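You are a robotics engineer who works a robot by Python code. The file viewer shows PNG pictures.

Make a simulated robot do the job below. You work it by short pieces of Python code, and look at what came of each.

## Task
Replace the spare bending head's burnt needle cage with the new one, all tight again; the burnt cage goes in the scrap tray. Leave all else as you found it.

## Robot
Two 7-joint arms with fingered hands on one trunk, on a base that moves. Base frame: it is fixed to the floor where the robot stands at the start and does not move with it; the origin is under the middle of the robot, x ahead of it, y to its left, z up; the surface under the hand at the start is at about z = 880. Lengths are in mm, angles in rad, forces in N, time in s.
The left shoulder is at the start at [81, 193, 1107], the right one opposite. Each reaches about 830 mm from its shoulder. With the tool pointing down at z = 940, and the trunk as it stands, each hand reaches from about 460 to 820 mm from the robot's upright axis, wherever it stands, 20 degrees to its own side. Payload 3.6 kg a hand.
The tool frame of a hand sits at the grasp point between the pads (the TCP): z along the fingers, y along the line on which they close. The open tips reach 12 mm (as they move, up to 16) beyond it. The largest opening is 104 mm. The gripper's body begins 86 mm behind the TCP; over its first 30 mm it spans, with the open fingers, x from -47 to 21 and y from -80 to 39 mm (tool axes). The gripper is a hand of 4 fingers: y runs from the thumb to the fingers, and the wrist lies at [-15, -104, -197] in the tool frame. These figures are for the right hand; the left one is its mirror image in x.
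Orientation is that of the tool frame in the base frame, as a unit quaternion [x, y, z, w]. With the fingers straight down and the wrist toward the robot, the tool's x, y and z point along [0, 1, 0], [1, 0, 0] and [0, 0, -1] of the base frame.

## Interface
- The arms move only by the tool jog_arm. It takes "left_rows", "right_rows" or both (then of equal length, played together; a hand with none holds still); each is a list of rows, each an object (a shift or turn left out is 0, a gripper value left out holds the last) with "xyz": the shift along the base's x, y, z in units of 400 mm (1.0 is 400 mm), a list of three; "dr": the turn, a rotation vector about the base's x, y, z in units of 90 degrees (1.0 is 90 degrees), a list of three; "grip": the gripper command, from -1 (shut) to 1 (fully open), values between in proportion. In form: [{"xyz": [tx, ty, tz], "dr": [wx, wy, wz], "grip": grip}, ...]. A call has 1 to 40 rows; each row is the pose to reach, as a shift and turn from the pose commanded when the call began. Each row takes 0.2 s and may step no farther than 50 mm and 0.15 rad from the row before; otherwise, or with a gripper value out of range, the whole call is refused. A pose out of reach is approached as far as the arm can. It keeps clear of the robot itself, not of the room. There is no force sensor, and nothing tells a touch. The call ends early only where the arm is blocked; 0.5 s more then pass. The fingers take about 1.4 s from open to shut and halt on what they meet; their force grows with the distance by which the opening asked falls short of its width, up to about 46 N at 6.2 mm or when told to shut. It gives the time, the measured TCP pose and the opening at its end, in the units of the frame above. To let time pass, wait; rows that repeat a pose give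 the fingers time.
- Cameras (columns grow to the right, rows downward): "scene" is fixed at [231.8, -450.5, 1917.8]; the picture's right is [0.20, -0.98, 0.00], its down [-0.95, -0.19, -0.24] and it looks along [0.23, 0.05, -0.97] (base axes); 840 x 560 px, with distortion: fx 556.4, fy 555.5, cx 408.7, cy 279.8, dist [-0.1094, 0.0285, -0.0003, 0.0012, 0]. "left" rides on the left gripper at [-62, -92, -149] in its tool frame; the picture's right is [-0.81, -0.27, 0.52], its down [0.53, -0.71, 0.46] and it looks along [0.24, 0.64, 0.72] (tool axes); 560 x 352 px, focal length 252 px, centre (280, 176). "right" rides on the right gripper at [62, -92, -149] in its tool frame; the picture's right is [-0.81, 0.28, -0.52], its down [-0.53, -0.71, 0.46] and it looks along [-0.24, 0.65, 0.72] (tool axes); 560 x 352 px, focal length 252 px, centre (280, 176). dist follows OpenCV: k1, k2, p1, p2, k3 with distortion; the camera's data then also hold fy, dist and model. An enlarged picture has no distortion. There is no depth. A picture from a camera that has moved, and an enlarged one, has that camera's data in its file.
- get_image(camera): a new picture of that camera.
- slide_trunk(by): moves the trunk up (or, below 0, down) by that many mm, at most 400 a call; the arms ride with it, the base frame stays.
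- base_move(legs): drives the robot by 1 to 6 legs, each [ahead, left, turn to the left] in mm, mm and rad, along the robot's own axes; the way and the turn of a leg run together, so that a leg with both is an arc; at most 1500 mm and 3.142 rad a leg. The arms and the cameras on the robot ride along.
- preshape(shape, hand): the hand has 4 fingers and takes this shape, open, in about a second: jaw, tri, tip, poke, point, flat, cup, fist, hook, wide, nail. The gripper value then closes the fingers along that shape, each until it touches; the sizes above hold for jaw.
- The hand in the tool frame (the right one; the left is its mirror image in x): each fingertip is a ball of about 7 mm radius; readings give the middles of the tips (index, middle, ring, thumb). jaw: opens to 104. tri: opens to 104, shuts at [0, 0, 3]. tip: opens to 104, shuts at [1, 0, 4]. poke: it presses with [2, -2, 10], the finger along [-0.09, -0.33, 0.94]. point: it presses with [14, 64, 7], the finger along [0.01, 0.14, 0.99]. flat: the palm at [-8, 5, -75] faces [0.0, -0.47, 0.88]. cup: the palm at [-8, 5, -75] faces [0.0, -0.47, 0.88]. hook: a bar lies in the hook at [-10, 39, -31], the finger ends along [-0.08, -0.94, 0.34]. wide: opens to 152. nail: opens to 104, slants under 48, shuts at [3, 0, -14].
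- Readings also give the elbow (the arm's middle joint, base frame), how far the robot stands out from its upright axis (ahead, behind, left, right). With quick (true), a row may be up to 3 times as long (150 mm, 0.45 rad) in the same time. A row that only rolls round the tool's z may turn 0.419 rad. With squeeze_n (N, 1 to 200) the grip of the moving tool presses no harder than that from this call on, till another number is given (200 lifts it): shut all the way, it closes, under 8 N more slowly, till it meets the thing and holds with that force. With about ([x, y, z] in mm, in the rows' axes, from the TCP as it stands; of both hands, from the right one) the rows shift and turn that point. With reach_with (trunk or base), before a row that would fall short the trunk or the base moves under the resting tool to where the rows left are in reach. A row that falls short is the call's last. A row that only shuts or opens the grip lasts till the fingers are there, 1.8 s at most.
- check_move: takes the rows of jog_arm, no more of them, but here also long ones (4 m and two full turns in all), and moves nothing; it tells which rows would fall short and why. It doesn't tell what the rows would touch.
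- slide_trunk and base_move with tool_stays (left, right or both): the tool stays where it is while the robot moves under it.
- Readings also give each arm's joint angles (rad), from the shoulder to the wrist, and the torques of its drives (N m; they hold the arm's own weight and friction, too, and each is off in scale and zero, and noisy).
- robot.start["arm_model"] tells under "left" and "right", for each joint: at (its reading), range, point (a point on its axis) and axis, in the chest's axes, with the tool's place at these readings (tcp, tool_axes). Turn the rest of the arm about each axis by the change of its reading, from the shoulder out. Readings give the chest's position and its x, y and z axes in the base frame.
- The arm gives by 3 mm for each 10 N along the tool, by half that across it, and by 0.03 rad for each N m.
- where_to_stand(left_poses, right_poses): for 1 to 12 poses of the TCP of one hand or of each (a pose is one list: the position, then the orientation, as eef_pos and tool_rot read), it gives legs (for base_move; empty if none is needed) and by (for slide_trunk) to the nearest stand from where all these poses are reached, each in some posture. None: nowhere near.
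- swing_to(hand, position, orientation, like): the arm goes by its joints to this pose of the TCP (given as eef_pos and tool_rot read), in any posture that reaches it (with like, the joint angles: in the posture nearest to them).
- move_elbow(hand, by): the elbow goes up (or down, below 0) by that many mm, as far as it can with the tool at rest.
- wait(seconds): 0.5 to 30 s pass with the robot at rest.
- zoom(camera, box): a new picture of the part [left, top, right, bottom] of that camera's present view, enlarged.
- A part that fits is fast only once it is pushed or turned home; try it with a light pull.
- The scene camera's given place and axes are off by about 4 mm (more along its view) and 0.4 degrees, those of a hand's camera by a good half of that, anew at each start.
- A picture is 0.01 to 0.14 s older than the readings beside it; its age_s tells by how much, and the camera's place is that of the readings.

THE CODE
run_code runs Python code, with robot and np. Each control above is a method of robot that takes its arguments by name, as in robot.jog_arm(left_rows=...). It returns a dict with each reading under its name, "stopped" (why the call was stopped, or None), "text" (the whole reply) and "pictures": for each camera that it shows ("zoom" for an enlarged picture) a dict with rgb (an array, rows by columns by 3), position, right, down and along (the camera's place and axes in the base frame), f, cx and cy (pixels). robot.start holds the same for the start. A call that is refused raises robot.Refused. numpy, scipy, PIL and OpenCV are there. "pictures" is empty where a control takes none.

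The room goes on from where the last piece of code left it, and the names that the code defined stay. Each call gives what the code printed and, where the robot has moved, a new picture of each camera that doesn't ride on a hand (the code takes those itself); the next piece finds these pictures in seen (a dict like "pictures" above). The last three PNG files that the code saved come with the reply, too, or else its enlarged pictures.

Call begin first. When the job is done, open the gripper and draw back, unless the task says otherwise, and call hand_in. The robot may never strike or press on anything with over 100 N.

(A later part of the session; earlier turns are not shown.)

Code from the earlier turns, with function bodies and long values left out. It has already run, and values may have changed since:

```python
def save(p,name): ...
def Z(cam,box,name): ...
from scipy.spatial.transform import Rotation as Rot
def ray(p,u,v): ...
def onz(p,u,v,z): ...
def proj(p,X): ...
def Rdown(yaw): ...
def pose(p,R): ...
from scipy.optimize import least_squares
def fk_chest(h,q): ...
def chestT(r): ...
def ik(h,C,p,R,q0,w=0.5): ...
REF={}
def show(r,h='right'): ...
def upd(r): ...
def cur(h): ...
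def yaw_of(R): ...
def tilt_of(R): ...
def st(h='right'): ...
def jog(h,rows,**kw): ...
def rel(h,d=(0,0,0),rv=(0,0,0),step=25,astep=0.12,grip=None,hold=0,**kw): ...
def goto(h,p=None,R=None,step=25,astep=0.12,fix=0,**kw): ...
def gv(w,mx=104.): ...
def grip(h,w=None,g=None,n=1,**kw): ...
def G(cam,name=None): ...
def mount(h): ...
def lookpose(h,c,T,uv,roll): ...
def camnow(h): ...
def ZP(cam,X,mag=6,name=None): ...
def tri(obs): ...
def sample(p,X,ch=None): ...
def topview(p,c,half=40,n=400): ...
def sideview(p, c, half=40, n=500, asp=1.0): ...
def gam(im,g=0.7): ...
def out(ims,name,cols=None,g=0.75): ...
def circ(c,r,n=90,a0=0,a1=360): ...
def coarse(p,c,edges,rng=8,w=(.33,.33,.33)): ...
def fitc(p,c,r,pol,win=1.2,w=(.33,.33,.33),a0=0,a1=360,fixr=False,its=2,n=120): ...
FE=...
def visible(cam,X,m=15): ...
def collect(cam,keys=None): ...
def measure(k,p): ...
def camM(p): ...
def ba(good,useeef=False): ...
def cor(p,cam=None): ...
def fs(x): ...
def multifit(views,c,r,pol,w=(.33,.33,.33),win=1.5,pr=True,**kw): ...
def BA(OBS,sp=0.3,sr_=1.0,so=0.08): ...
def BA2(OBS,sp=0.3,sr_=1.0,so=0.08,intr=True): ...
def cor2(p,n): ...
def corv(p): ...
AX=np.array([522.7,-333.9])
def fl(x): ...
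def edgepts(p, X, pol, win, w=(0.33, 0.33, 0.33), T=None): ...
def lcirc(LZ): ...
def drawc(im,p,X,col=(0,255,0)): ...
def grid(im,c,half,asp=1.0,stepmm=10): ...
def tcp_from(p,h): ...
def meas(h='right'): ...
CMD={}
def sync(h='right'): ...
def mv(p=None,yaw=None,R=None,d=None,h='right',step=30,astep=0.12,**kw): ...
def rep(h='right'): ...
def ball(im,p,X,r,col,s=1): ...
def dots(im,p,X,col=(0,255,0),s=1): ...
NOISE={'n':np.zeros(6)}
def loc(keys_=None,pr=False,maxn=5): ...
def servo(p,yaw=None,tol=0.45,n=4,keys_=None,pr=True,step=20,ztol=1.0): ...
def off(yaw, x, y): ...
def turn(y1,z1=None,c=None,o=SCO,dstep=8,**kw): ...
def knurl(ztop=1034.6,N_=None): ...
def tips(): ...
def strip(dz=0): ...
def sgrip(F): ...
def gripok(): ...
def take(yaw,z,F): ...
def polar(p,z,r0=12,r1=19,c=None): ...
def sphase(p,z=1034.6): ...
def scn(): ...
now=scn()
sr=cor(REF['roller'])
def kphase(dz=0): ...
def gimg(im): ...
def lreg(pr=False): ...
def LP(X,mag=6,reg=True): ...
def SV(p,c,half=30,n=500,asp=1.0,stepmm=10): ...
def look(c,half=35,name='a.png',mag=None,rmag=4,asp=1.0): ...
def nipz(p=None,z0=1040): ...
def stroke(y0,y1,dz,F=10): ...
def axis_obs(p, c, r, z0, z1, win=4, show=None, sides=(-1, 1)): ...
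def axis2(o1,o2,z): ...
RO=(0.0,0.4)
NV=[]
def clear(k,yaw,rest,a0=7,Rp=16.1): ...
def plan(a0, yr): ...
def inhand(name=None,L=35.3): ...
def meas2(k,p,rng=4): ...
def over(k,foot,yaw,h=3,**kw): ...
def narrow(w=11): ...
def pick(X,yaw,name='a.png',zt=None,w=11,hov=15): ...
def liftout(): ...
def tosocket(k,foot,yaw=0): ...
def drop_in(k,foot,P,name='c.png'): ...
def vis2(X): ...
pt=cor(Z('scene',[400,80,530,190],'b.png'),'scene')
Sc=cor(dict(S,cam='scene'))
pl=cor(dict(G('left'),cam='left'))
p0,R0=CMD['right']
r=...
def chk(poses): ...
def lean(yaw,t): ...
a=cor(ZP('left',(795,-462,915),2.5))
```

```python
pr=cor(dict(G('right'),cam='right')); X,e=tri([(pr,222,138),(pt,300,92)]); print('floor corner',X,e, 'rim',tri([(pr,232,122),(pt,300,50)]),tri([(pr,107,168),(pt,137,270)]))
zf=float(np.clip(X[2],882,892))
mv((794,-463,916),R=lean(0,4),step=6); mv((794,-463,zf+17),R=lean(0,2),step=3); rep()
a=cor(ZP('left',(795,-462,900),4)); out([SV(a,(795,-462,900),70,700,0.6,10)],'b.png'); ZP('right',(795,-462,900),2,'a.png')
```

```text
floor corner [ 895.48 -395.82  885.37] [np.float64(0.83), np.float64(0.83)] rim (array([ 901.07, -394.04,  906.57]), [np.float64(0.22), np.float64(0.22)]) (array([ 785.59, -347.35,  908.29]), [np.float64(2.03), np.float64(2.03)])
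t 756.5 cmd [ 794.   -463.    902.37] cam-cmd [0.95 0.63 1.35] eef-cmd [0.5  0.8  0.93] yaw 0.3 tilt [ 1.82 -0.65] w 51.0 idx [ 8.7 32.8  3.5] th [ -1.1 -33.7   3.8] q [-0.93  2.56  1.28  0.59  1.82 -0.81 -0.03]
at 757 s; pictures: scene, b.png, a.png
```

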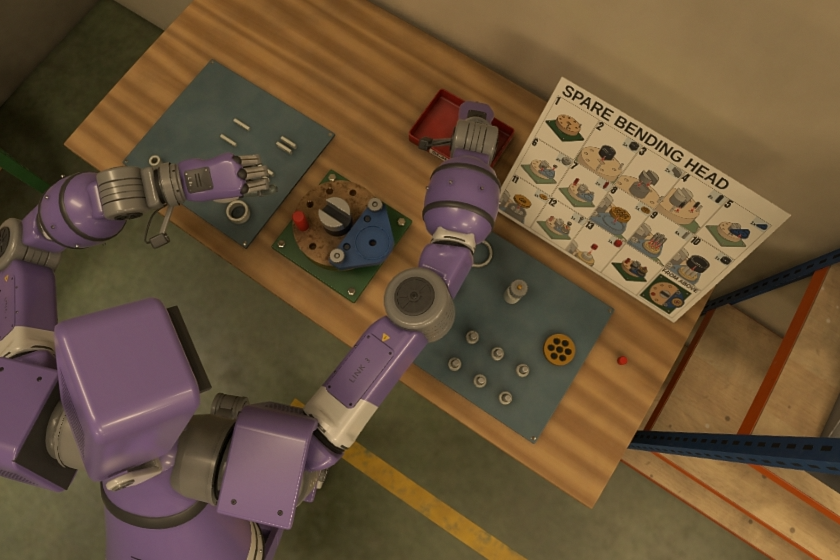

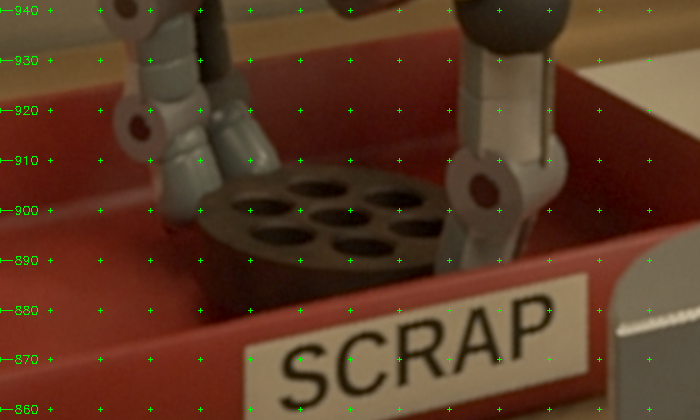

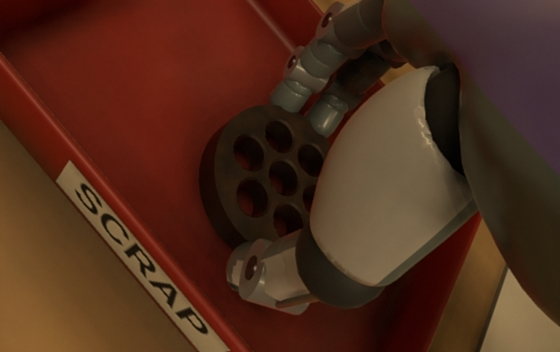

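```python
mv(d=(-0.5,0,-3.5),step=1.5); rep(); grip('right',62,n=2); 
mv((794,-463,918),R=lean(0,4),step=5); mv((790,-462,940),R=lean(0,7),step=10); mv((740,-450,975),R=lean(0,6),step=20); mv((570,-385,1050),0,step=25)
P,R=loc(pr=True); SEAT=[cor2(ZP('right',(*AX,972),3.5),NOISE['n'])]
mv((510,-400,1040),0); P,R=loc(pr=True); SEAT.append(cor2(ZP('right',(*AX,972),3.5),NOISE['n']))
mv((440,-600,1060),0); SEAT.append(scn())
out([topview(p,(*AX,972),38,450) for p in SEAT],'a.png',3,g=0.6)
Z('scene',[400,80,530,190],'b.png');
```

```text
t 757.7 cmd [ 793.5  -463.    898.87] cam-cmd [ 1.28 -0.16 -0.57] eef-cmd [0.8  0.2  0.73] yaw 0.2 tilt [ 1.82 -0.8 ] w 51.0 idx [ 8.7 32.8  3.5] th [ -1.1 -33.7   3.8] q [-0.98  2.56  1.39  0.56  1.73 -0.82 -0.04]
loc [ 569.22 -384.85 1048.4 ] -cmd [-0.78  0.15 -1.6 ] yaw -0.18 [ 0.07 -0.13] ['nutN', 'dowN', 'nutF', 'dowF', 'ring'] res 0.42 | raw cam [ 0.06 -0.23  0.22] eef [0.38 0.25 0.2 ]
loc [ 511.07 -400.41 1038.18] -cmd [ 1.07 -0.41 -1.82] yaw -0.14 [-0.05 -0.06] ['nutN', 'dowN', 'dowF', 'nutF'] res 0.23 | raw cam [-0.09 -0.21  0.7 ] eef [0.23 0.81 0.22]
at 768 s; pictures: scene, z.png, a.png, b.png
```

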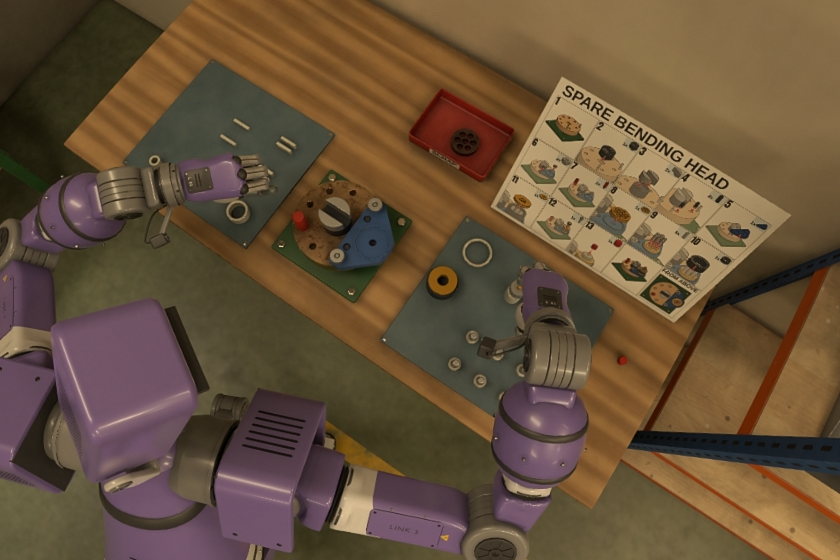

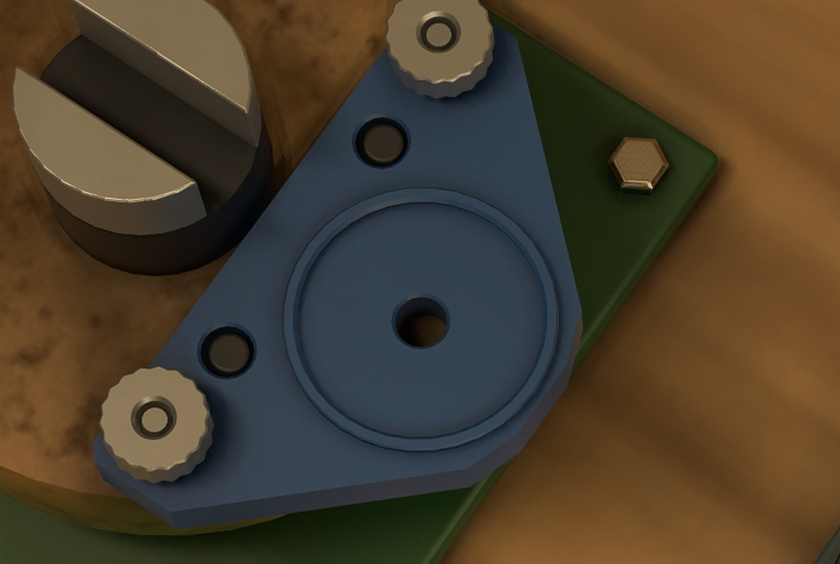

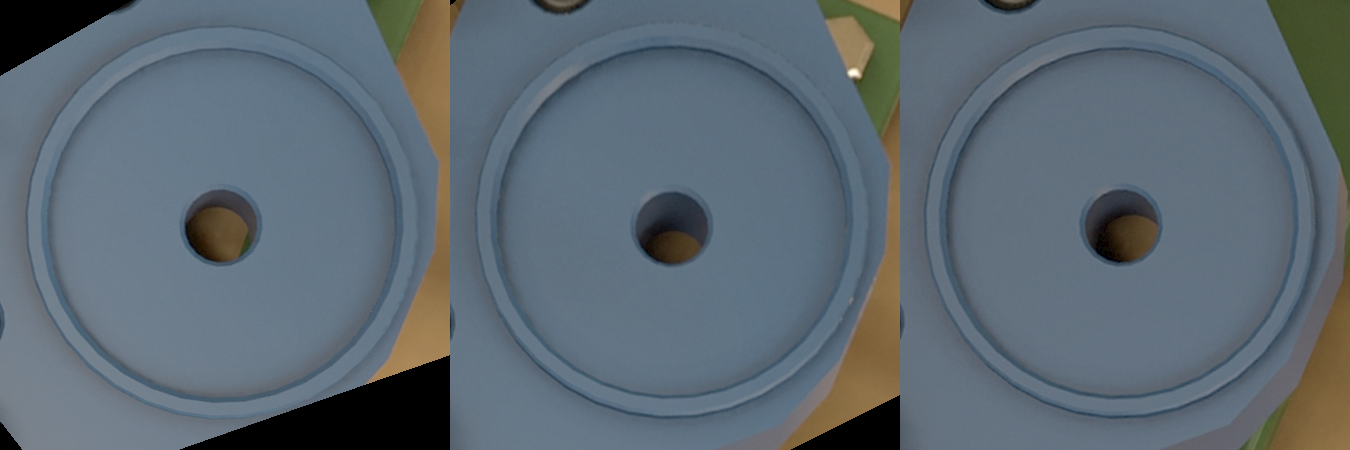

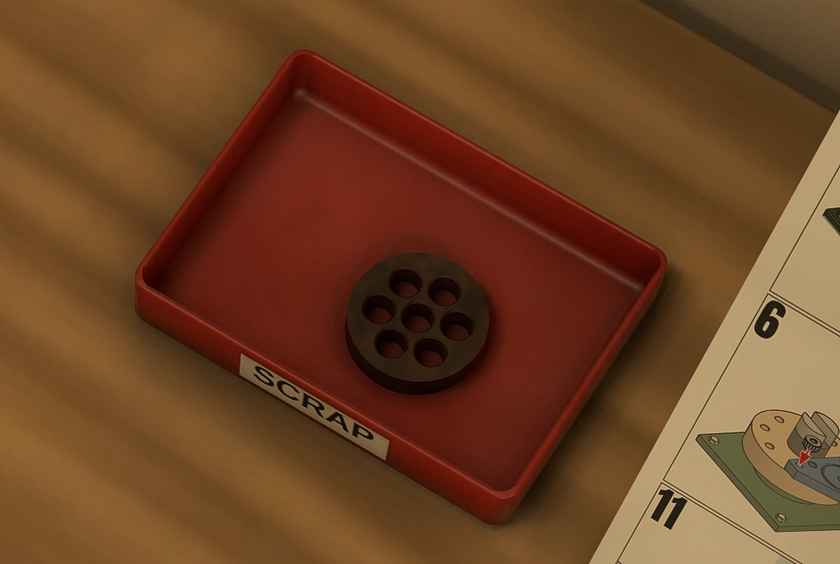

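```python
n2_=SEAT[2]
for k in ['nutF','nutN','dowF','dowN']:
    print(k,[ (meas2(k,p)[0]-FE[k][0])[:2] for p in (sr,now,NV[3],n2_)])
A=np.asarray(sr['rgb'],float).mean(2); B=np.asarray(n2_['rgb'],float).mean(2)
out([np.stack([A,B,B],2).clip(0,255).astype(np.uint8)],'a.png',g=0.6)
HC=multifit(SEAT,(522.6,-333.2,971.5),6.9,1,w=(0,0,1),win=0.6)
RG=multifit(SEAT,(522.6,-333.2,972),29.4,-1,w=(0,0,1),win=0.7)
pc=cor(REF['cage']); hs_=[]
cg=fitc(pc,FE['cage'][0],29,-1,0.8,w=(1,0,-0.3)); print(cg)
for a_ in range(0,360,60):
    c=cg[0]+16.2*np.array([np.cos(np.radians(a_+30)),np.sin(np.radians(a_+30)),0]); hs_.append(c)
out([topview(pc,cg[0],35,500)],'b.png')
```

```text
nutF [array([-0.05, -0.01]), array([-0.05, -0.01]), array([-0.05, -0.01]), array([-0.05, -0.01])]
nutN [array([-0.02, -0.01]), array([-0.02, -0.01]), array([-0.03, -0.01]), array([-0.02, -0.01])]
dowF [array([0.05, 0.01]), array([ 0.04, -0.  ]), array([0.2 , 0.29]), array([0.29, 0.25])]
dowN [array([ 0.08, -0.  ]), array([0.08, 0.  ]), array([0.23, 0.28]), array([0.3 , 0.27])]
[ 522.8  -333.28  970.81] r 6.20 [0.06 0.12 0.13] [0.97 0.89 0.83]
[ 522.86 -333.41  972.77] r 29.13 [0.05 0.12 0.13] [0.67 0.72 0.64]
(array([ 409.51, -706.64,  900.1 ]), np.float64(28.972498492194084), 1.0)
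at 768 s; pictures: a.png, b.png
```

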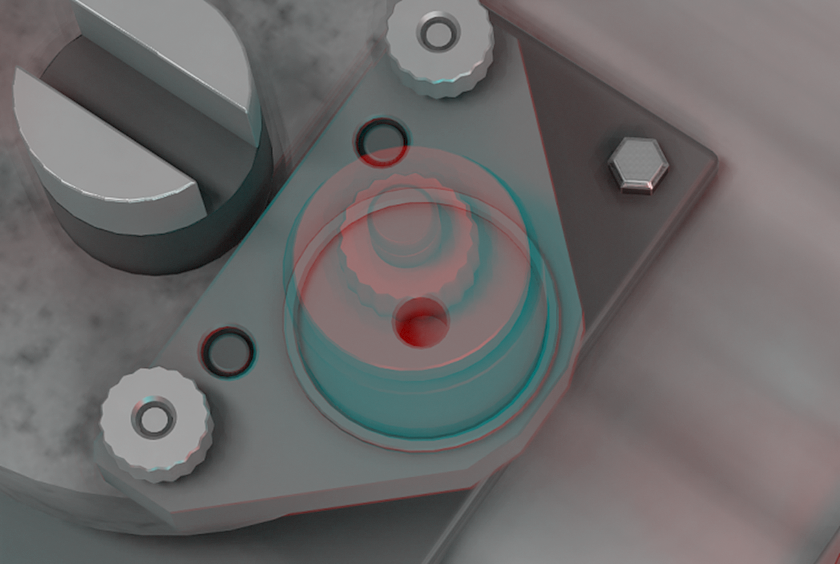

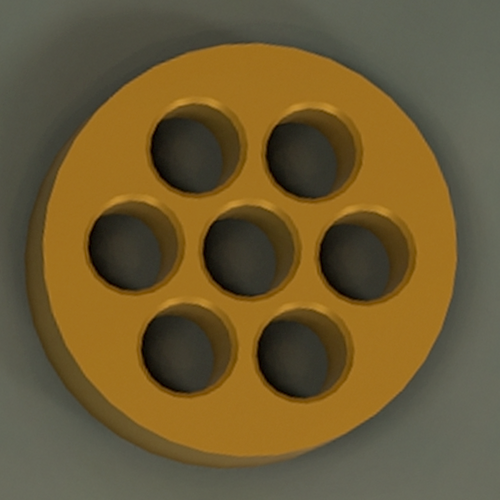

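```python
for k in ['dowF','dowN']: FE[k][0]=FE[k][0]+np.array([0.24,0.26,0])
AX2=np.array([522.8,-333.3])
def holes(p,c,a0,rr=7.1,win=0.6,ks=range(6)):
    Hs=[]
    for k in ks:
        a_=np.radians(a0+60*k); h=np.array(c,float)+16.2*np.array([np.cos(a_),np.sin(a_),0]); h=coarse(p,h,[(6.6,1)],rng=1.5,w=(1,0,0)); f=fitc(p,h,rr,0,win,w=(1,0,0))
        if f is not None and f[2]>0.35: Hs.append((k,*f[0][:2],f[1],f[2]))
    Hs=np.array(Hs); z=Hs[:,1]+1j*Hs[:,2]; e=np.exp(1j*np.radians(60*Hs[:,0])); sol=np.linalg.lstsq(np.stack([np.ones(len(e)),e],1),z,rcond=None)[0]
    print('holes: centre',sol[0].round(2),'R %.2f ang %.1f'%(abs(sol[1]),np.degrees(np.angle(sol[1]))),'r',Hs[:,3],'q',Hs[:,4],'res',np.abs(z-sol[0]-sol[1]*e))
    return np.array([sol[0].real,sol[0].imag]),np.degrees(np.angle(sol[1]))
cN,aN=holes(pc,cg[0],27.5)
LOCK=['nutF','nutN','dowF','dowN','n1','n2','n3','n4','n5','n6','ring']
NC=cg[0][:2]
grip('right',72,n=2); mv((*NC,1000),0); servo(np.r_[NC,930]-off(0,*RO),0,tol=0.8); servo(np.r_[NC,900.8]-off(0,*RO),0,tol=0.6,step=5,ztol=0.5); print(tips())
grip('right',61); grip('right',g=-1,squeeze_n=5,n=2); print(tips()); grip('right',g=-1,squeeze_n=8,n=2); upd(robot.wait(seconds=1.5)); print(tips()); loc(pr=True)
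mv(d=(0,0,10),step=2); print(tips()); loc(pr=True)
a=cor(ZP('left',(*NC,905),5)); out([SV(a,(*NC,905),50,560,0.63),np.array(ZP('right',(*NC,905),2.5)['rgb'])],'a.png')
```

```text
holes: centre (409.34-707j) R 16.22 ang 27.5 r [6.77 6.74 6.76 6.77 6.78 6.77] q [0.67 0.66 0.65 0.66 0.65 0.65] res [0.05 0.07 0.03 0.04 0.02 0.03]
servo [ 409.11 -706.64  930.  ] err [-0.2   0.01 -0.65] its 1 yaw -0.2 [ 0.07 -0.07] ['n3', 'n2', 'n1', 'ring'] res 0.08
servo [ 409.11 -706.64  900.8 ] err [ 0.25  0.25 -0.32] its 2 yaw -0.2 [-0.11 -0.11] ['n3', 'n2', 'n1'] res 0.02
w 73.0 i [ 8.7 43.   4.1] m [-8.7 42.3  4.3] t [ -0.4 -44.2   2.5]
w 0.0 i [8.9 2.9 4.1] m [-8.9  3.4  3.5] t [ 0.3 -4.8  2.6]
w 0.0 i [8.9 2.9 4.1] m [-7.7  3.   4. ] t [ 1.6 -3.8  1.4]
loc [ 409.44 -706.31  900.44] -cmd [ 0.33  0.32 -0.36] yaw -0.17 [-0.12 -0.12] ['n3', 'n2', 'n1'] res 0.02 | raw cam [ 0.19  0.91 -0.31] eef [-1.04 -0.09  0.36]
w 0.0 i [8.9 2.9 4.1] m [-7.7  3.   4. ] t [ 1.6 -3.8  1.4]
loc [ 408.79 -706.91  911.72] -cmd [-0.33 -0.27  0.92] yaw -0.16 [-0.12 -0.13] ['n3', 'n2', 'n1'] res 0.03 | raw cam [0.84 1.17 1.25] eef [0.41 0.71 0.18]
at 783 s; pictures: scene, a.png
```

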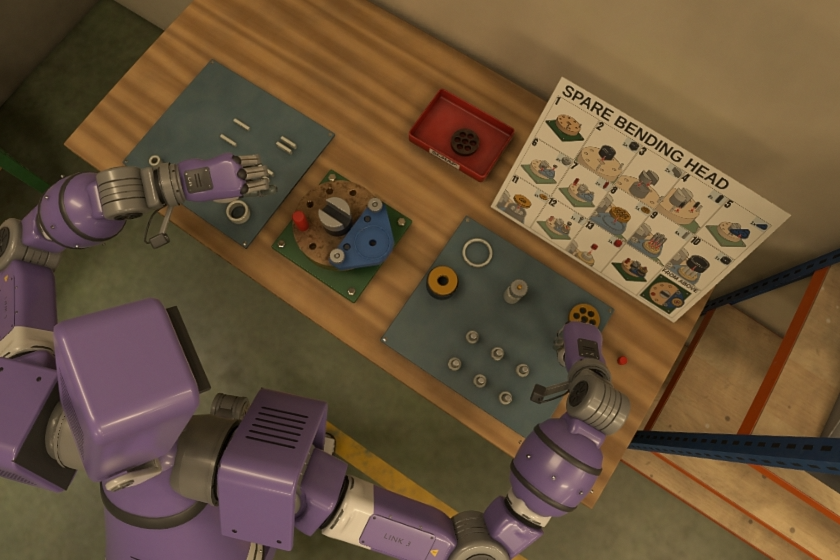

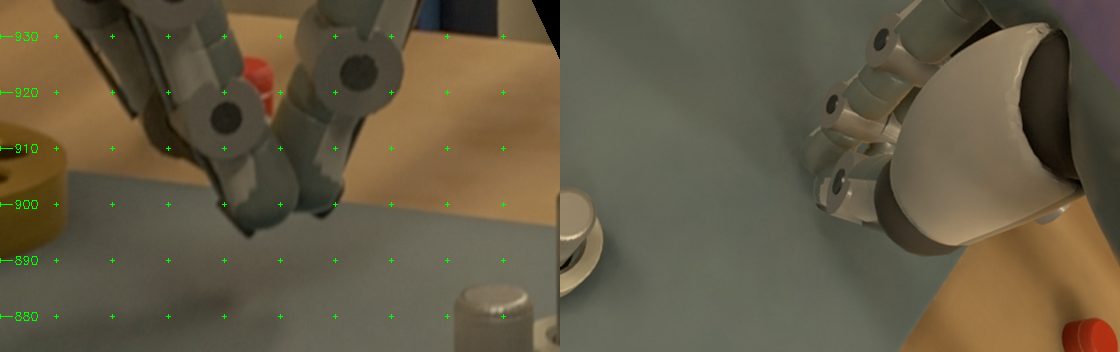

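```python
grip('right',40,n=2); mv(d=(0,0,70),step=15); mv((400,-560,1050),0)
pc2=cor(Z('scene',[555,290,615,344],'b.png'),'scene')
c=onz(Sc,584,316,900); print(c); c=coarse(pc2,c,[(29,-1)],rng=6,w=(1,0,-0.3)); cg2=fitc(pc2,c,29,-1,1.0,w=(1,0,-0.3)); print(cg2)
a=cor(ZP('left',cg2[0],6))
out([topview(pc,cg[0],35,500),topview(pc2,cg2[0],35,500),SV(a,cg2[0],40,500)],'a.png')
Z('scene',[440,220,700,460],'c.png');
```

```text
[ 480.78 -744.01  900.  ]
(array([ 475.65, -745.82,  900.  ]), np.float64(28.99745524926636), 0.9916666666666667)
at 788 s; pictures: scene, b.png, a.png, c.png
```

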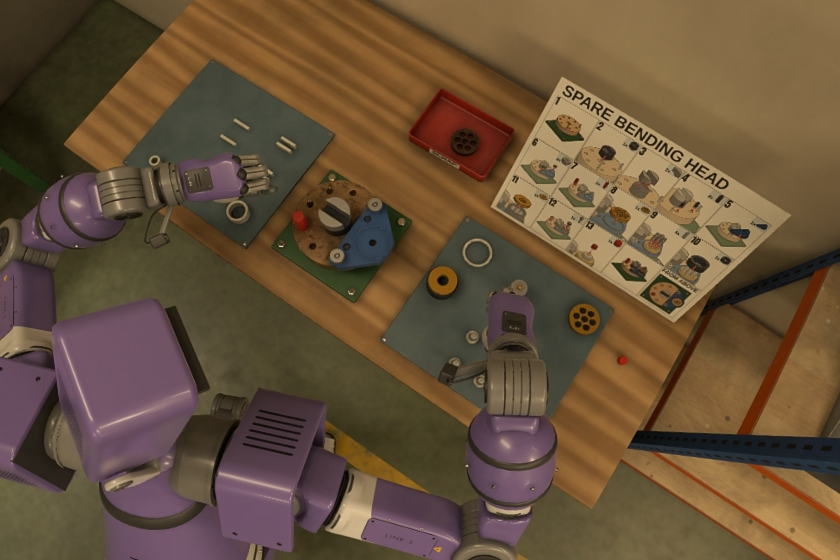

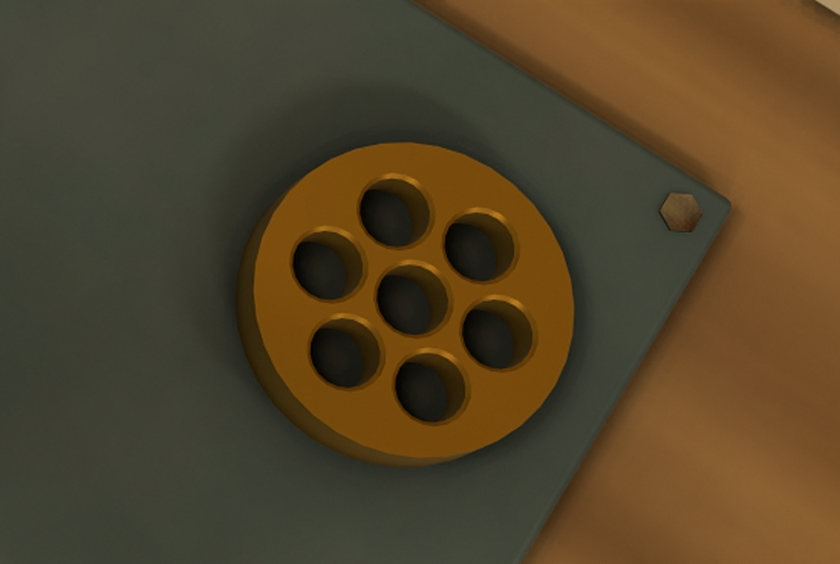

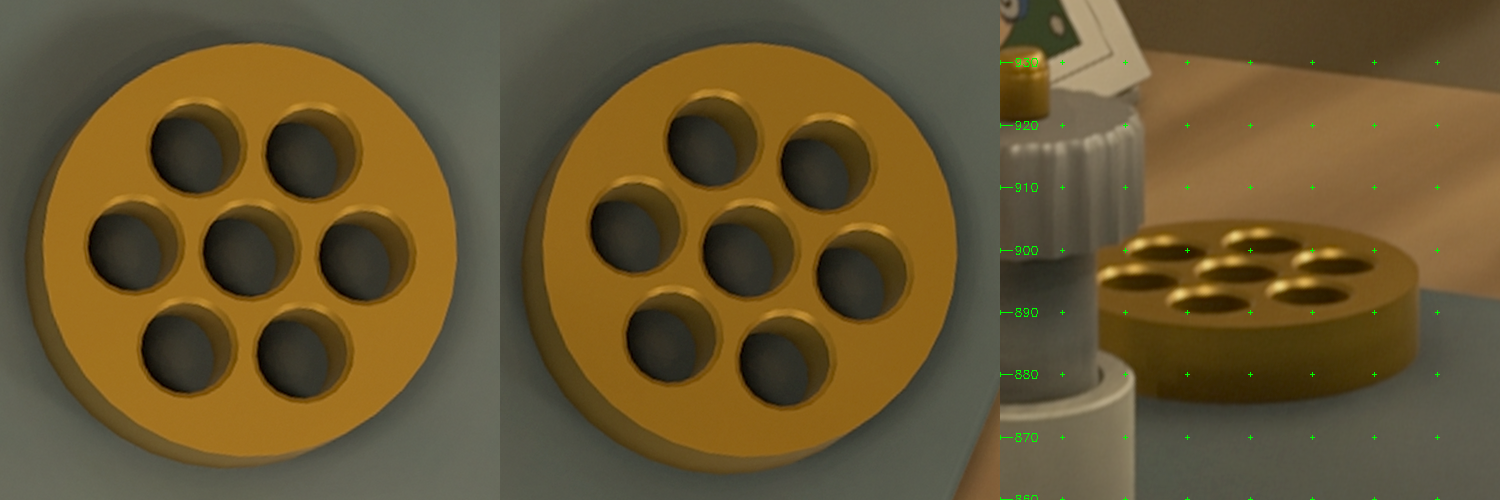

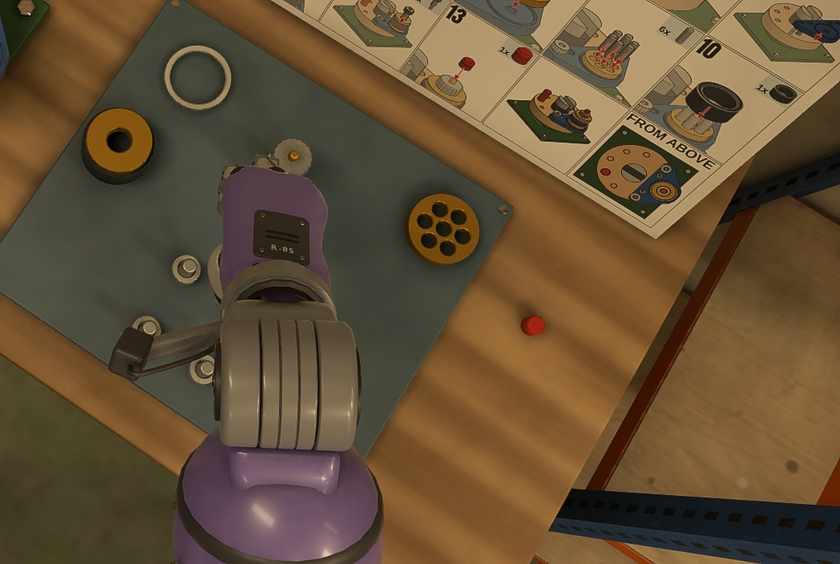

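```python
NC=cg2[0][:2]; cN,aN=holes(pc2,cg2[0],18.5)
mv((*NC,1040),0); grip('right',76,n=2); print(chk([((*NC,901),Rdown(0)),((*NC,901),Rdown(-9))]))
P,R=servo(np.r_[NC,935]-off(0,*RO),0,tol=0.8)
b=cor2(ZP('right',(*NC,900),2.5),NOISE['n']); f=fitc(b,(*NC,900),29,-1,1.5,w=(1,0,-0.3),a0=20,a1=130); print('cage by hand camera',f)
ims=[np.array(b['rgb'])]
P,R=servo(np.r_[NC,906]-off(0,*RO),0,tol=0.6,step=5,ztol=0.5); print(tips()); rep()
ims.append(np.array(ZP('right',(*NC,900),2.5)['rgb'])); a=cor(ZP('left',(*NC,900),6)); ims.append(SV(a,(*NC,900),55,560,0.62))
out(ims,'a.png',2)
```

```text
holes: centre (475.4-745.88j) R 16.12 ang 18.6 r [6.37 6.72 6.77 6.73 6.37 6.36] q [0.82 0.56 0.62 0.57 0.87 0.97] res [0.21 0.15 0.15 0.25 0.19 0.08]
every row is in reach
servo [ 475.25 -745.82  935.  ] err [ 0.38  0.98 -1.27] its 4 yaw -0.2 [-0.04 -0.03] ['ring'] res 0.00
cage by hand camera (array([ 475.64, -744.66,  900.  ]), np.float64(28.900071803099085), 0.9916666666666667)
servo [ 475.25 -745.82  906.  ] err [ 0.82 -0.54 -1.25] its 4 yaw -0.2 [-0.06 -0.02] [] res 0.00
w 74.1 i [ 8.8 44.7  3.8] m [-8.7 44.7  3.9] t [  0.  -45.3   2.8]
t 798.3 cmd [ 475.25 -745.82  906.  ] cam-cmd [ 0.82 -0.54 -1.25] eef-cmd [ 0.75 -0.48  0.2 ] yaw -0.2 tilt [-0.06 -0.02] w 74.1 idx [ 8.8 44.7  3.8] th [  0.  -45.3   2.8] q [-0.31  1.48  0.96  1.19  1.79 -1.06 -0.53]
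at 798 s; pictures: scene, a.png
```

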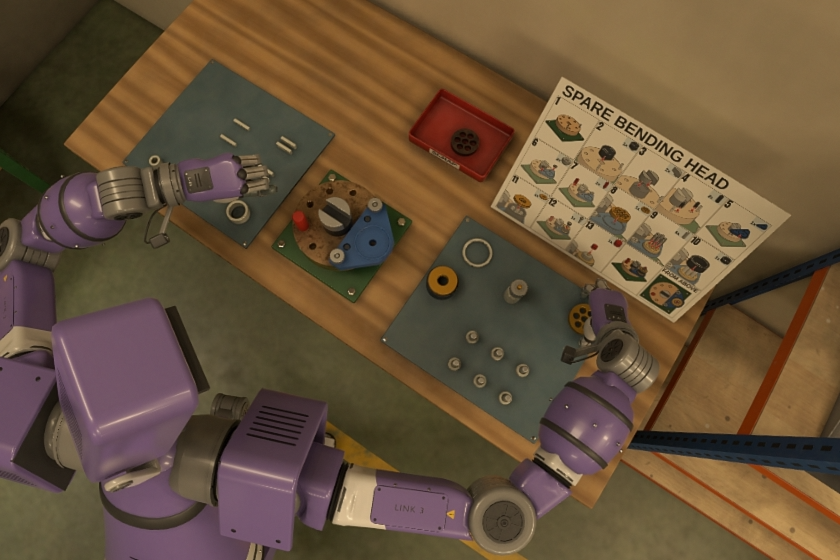

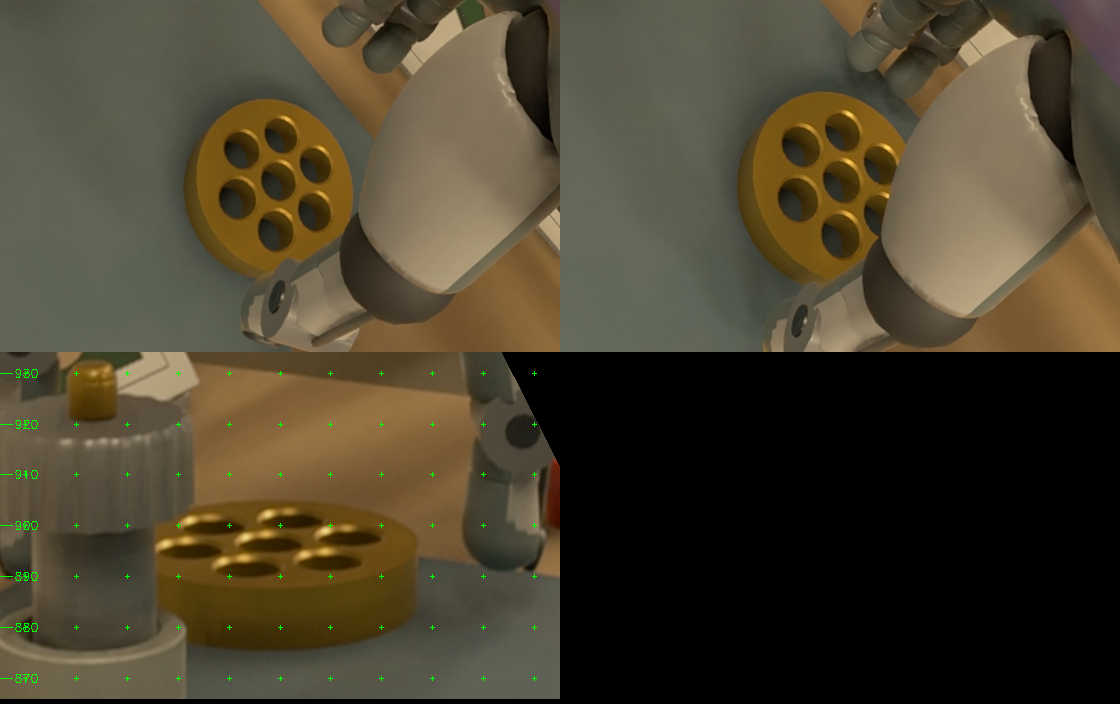

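```python
FE['cage'][0]=np.array([475.6,-745.3,900.1]); LOCK=LOCK+['cage']; EXTRA=['cage']; NC=FE['cage'][0][:2]
grip('right',62,squeeze_n=5,n=2)
P,R=servo(np.r_[NC,901.8]-off(0,*RO),0,tol=0.6,step=2,ztol=0.5); print(tips()); rep(); ims=[]
def both(c,half=55):
    a=cor(ZP('left',c,6)); return [np.array(ZP('right',c,2.8)['rgb']),SV(a,c,half,560,0.62)]
ims+=both((*NC,900))
for w in [55,49]:
    grip('right',w,n=2); upd(robot.wait(seconds=1)); print(w,tips()); ims+=both((*NC,900))
out(ims,'a.png',2)
```

```text
servo [ 475.2 -745.3  901.8] err [ 0.05 -0.15 -0.48] its 2 yaw -0.2 [-0.11  0.01] [] res 0.00
w 61.1 i [ 8.  37.8  4.8] m [-8.9 38.3  3.5] t [ -0.2 -38.2   2.2]
t 801.3 cmd [ 475.2 -745.3  901.8] cam-cmd [ 0.05 -0.15 -0.48] eef-cmd [-1.2 -0.9  0.4] yaw -0.2 tilt [-0.11  0.01] w 61.1 idx [ 8.  37.8  4.8] th [ -0.2 -38.2   2.2] q [-0.31  1.47  0.96  1.19  1.79 -1.05 -0.53]
55 w 55.9 i [ 8.5 34.6  3.7] m [-8.8 35.4  4.2] t [ -0.1 -35.8   2.7]
49 w 53.1 i [ 8.6 34.3  4.5] m [-8.9 34.   3.8] t [  0.5 -33.8   3. ]
at 805 s; pictures: scene, a.png
```

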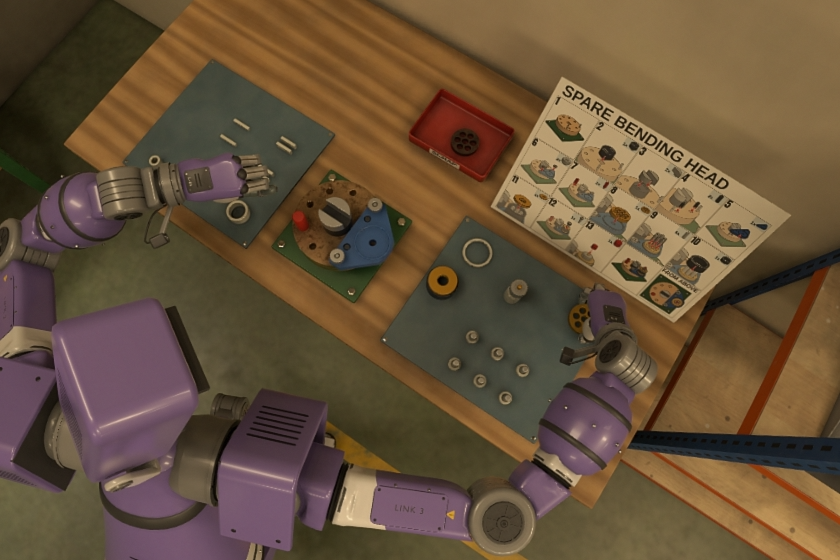

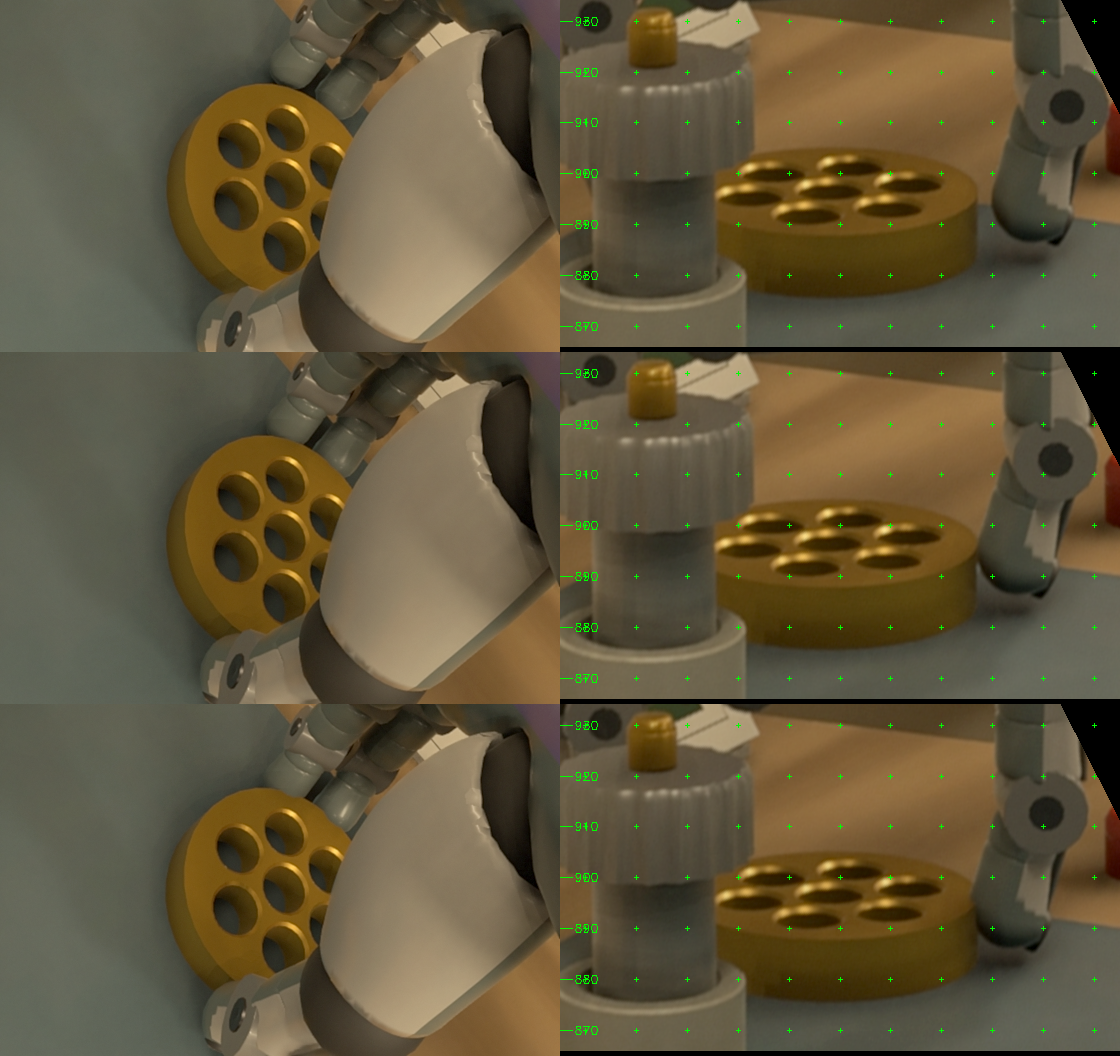

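```python
EXTRA=[]; LOCK=[k for k in LOCK if k!='cage']
jog('right',[{'xyz':[0,0,0]}]*3,squeeze_n=7); upd(robot.wait(seconds=1.5)); print(tips())
mv(d=(0,0,8),step=2); print(tips()); ims=both((*NC,905)); upd(robot.wait(seconds=4)); print(tips()); ims+=both((*NC,905)); out(ims,'a.png',2)
```

```text
w 52.2 i [ 8.1 33.3  3.7] m [-8.9 34.   3.8] t [  0.5 -33.8   3. ]
w 52.2 i [ 8.1 33.3  3.7] m [-8.9 34.   3.8] t [  0.5 -33.8   3. ]
w 51.9 i [ 8.1 33.3  3.7] m [-7.9 33.7  3.6] t [  0.5 -33.8   3. ]
at 813 s; pictures: scene, a.png
```

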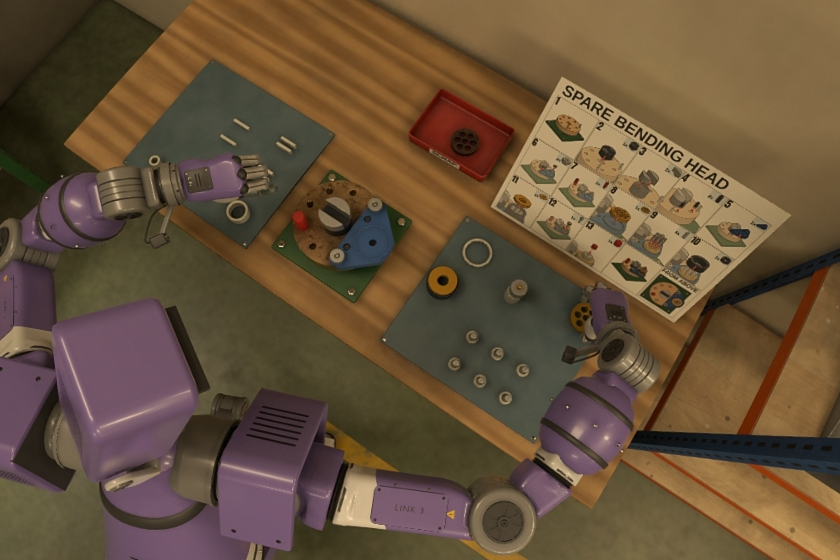

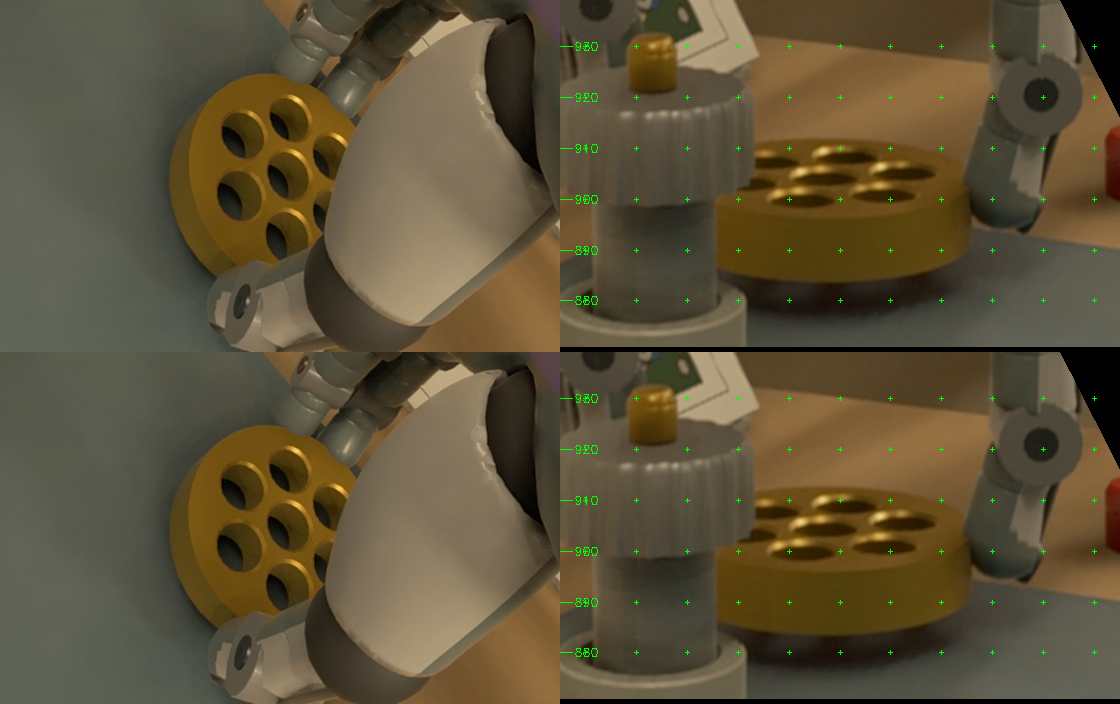

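```python
YC=7.2-18.6
mv(d=(0,0,95),step=10); print(tips()); mv((500,-450,1012),YC,step=15); print(tips()); mv((*AX2,1012),step=12)
P,R=servo(np.r_[AX2,995]-off(YC,*RO),YC,tol=0.8,step=5); print(tips())
def fitdisc(views,c,r=29.0,th=11.7,name=None,w=(1,0,-0.6),arcs=None,pr=True):
    # pose (x,y,z of top centre, two tilts) of a disc from its top rim in the given views
    x=np.array([*c,0,0.],float)
    def pts(x,a0,a1,rr=r,dz=0,n=50):
        Q=Rot.from_rotvec([x[3],x[4],0]); return x[:3]+Q.apply(circ((0,0,dz),rr,n,a0,a1))
    for win in (14,7,4):
        E=[]
        for p,a0,a1,dz,pol,ww in arcs:
            X=pts(x,a0,a1,dz=dz); e,n_,ok=edgepts(p,X,pol,win,ww,T=x[:3]+[0,0,dz]); E.append((p,a0,a1,dz,ok,e,n_))
        def f(x): return np.concatenate([((proj(p,pts(x,a0,a1,dz=dz))-e)*n_).sum(1)[ok] for p,a0,a1,dz,ok,e,n_ in E])
        s=least_squares(f,x,loss='cauchy',f_scale=1.0,x_scale=[1,1,1,0.03,0.03]); x=s.x
    if pr: print('disc',x[:3],'tilt deg',np.degrees(x[3:]),'med res %.2f'%np.median(np.abs(s.fun)),'inl %.2f'%(np.abs(s.fun)<1.5).mean())
    if name:
        ims=[]
        for p in views:
            im=np.array(p['rgb']).copy(); dots(im,p,pts(x,0,360,n=70)); dots(im,p,pts(x,0,360,dz=-th,n=70),(255,0,255)); ims.append(im)
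        out(ims,name)
    return x
def cagepose(name='a.png',dz=2.5):
    P,R=loc(); y=yaw_of(R); c=P+R.apply([0,0.4,dz]); a=LP(c+[0,0,-5],5); b=cor2(ZP('right',c+R.apply([6,0,4]),3.3),NOISE['n'])
    g=(1,0,-0.8)
    arcs=[(b,y+2,y+45,0,-1,g),(b,y+70,y+135,-11.7,-1,g),(a,60,150,-11.7,-1,g),(a,240,325,0,0,(.33,.33,.33)),(a,60,150,0,0,(.5,.5,0))]
    x=fitdisc([a,b],c,arcs=arcs,name=name); print('in hand',R.inv().apply(x[:3]-P)); return x,P,R,a,b
x,P,R,a,b=cagepose()
out([SV(a,x[:3],45,700,0.6,5)],'b.png')
```

```text
w 51.9 i [ 8.1 33.3  3.7] m [-7.9 33.7  3.6] t [  0.5 -33.8   3. ]
w 51.5 i [ 9.9 33.2  2.9] m [-9.1 34.5  5.3] t [  0.5 -33.8   3. ]
servo [ 522.41 -333.22  995.  ] err [-0.51  0.19  0.39] its 1 yaw -11.4 [-0.05  0.17] ['nutN', 'dowN', 'dowF', 'nutF'] res 0.17
w 51.6 i [ 8.  32.9  4.3] m [-9.6 33.1  5.8] t [  0.5 -33.8   3. ]
disc [ 522.51 -332.95  993.14] tilt deg [1.07 0.51] med res 0.50 inl 0.90
in hand [0.19 0.59 2.24]
at 824 s; pictures: scene, a.png, b.png
```

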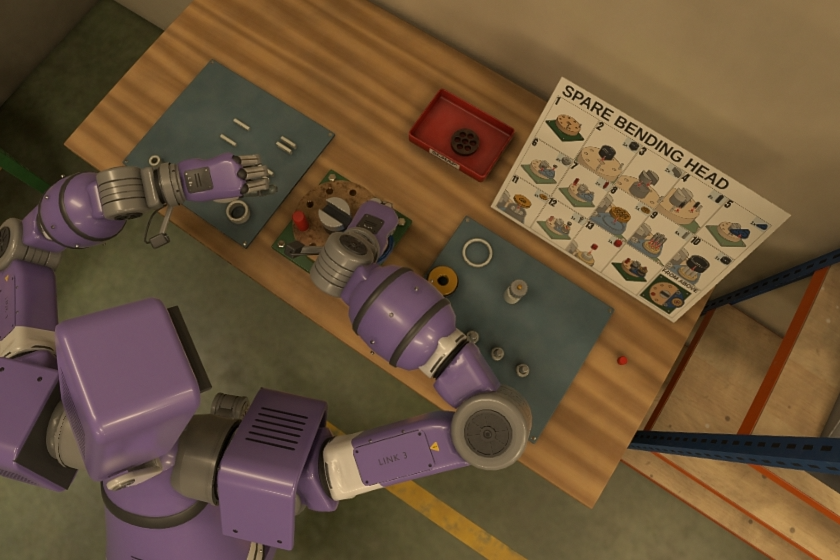

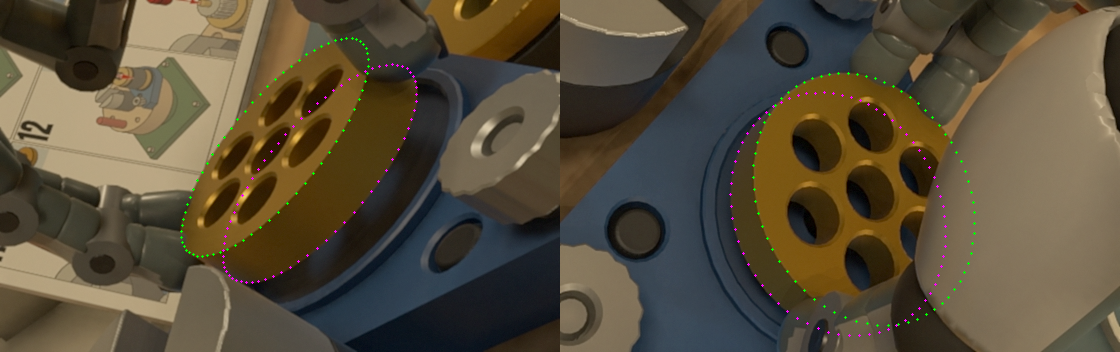

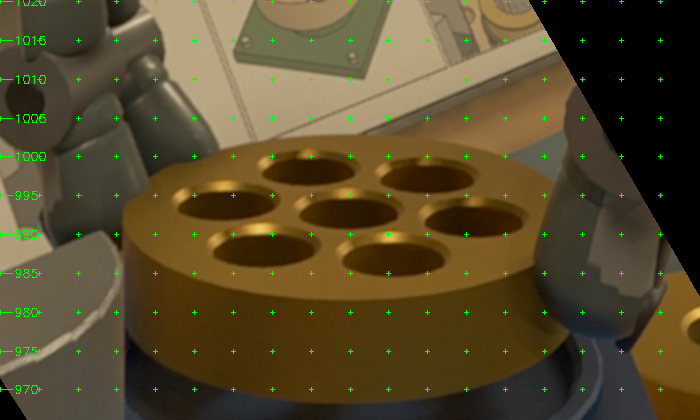

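```python
bot=x[:3]+Rot.from_rotvec([x[3],x[4],0]).apply([0,0,-11.7]); dv=bot-P
P,R=servo(np.r_[AX2,974.6]-dv,YC,tol=0.3,step=2,n=6,ztol=0.7)
mv(d=(0,0,(970.6-dv[2])-P[2]),step=1.5); x,P,R,a,b=cagepose(); print(P-CMD['right'][0],tips())
out([SV(a,x[:3],45,700,0.6,5)],'b.png')
```

```text
servo [ 522.29 -333.6   988.54] err [0.14 0.13 0.2 ] its 5 yaw -11.4 [0.03 0.11] ['nutN', 'dowN', 'dowF', 'nutF'] res 0.18
disc [ 523.09 -333.18  984.45] tilt deg [0.54 0.55] med res 0.28 inl 0.70
in hand [0.36 0.34 1.48]
[0.4  0.13 1.59] w 51.8 i [ 8.  32.9  4.3] m [-9.3 32.6  4.2] t [ -0.4 -33.9   2.7]
at 828 s; pictures: scene, a.png, b.png
```

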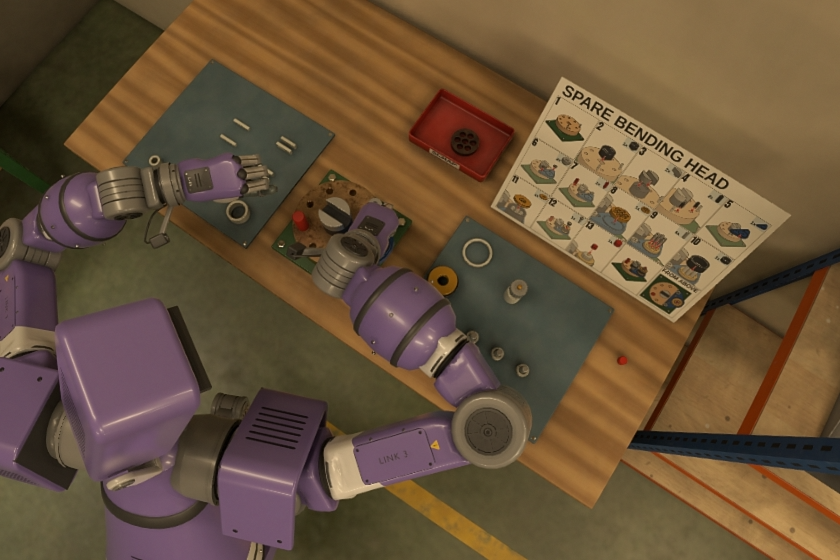

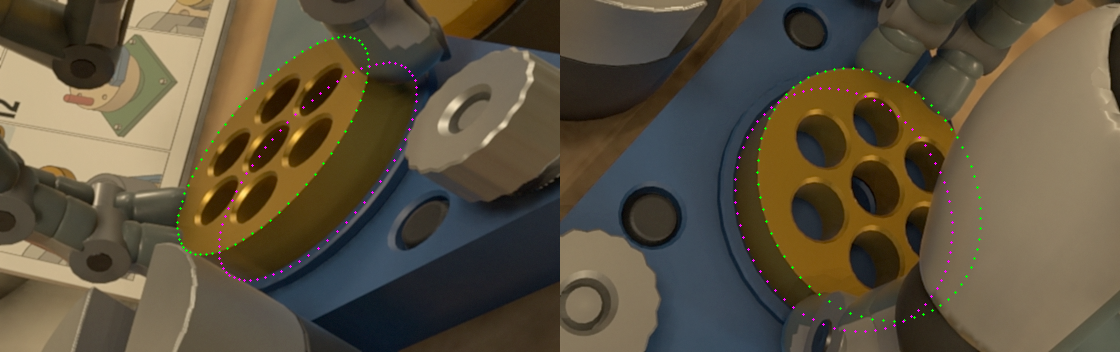

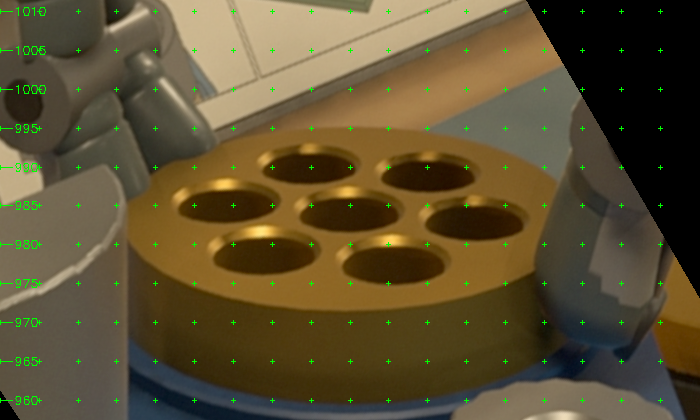

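```python
def wiggle(r,dz=0,c=(0,0),n=8,turns=1):
    rows=[{'xyz':[float((c[0]+r*np.cos(t))/400),float((c[1]+r*np.sin(t))/400),float(dz/400)]} for t in np.linspace(np.pi*1.25,np.pi*1.25+2*np.pi*turns,n*turns,endpoint=False)]
    rows.append({'xyz':[float(c[0]/400),float(c[1]/400),float(dz/400)]}); jog('right',rows); CMD['right'][0]=CMD['right'][0]+np.array([*c,dz])
wiggle(0.7,-0.3,(-0.3,-0.4)); x,P,R,a,b=cagepose(); print(P-CMD['right'][0],tips())
out([SV(a,(*AX2,978),40,800,0.6,5)],'b.png',g=0.6)
```

```text
disc [ 522.78 -333.64  983.37] tilt deg [-0.06 -0.73] med res 0.30 inl 0.81
in hand [-0.22  1.15  2.02]
[-0.31  0.8   1.34] w 51.8 i [ 8.4 33.1  3.2] m [-9.3 33.7  3.9] t [ -0.6 -34.    3.2]
at 831 s; pictures: scene, a.png, b.png
```

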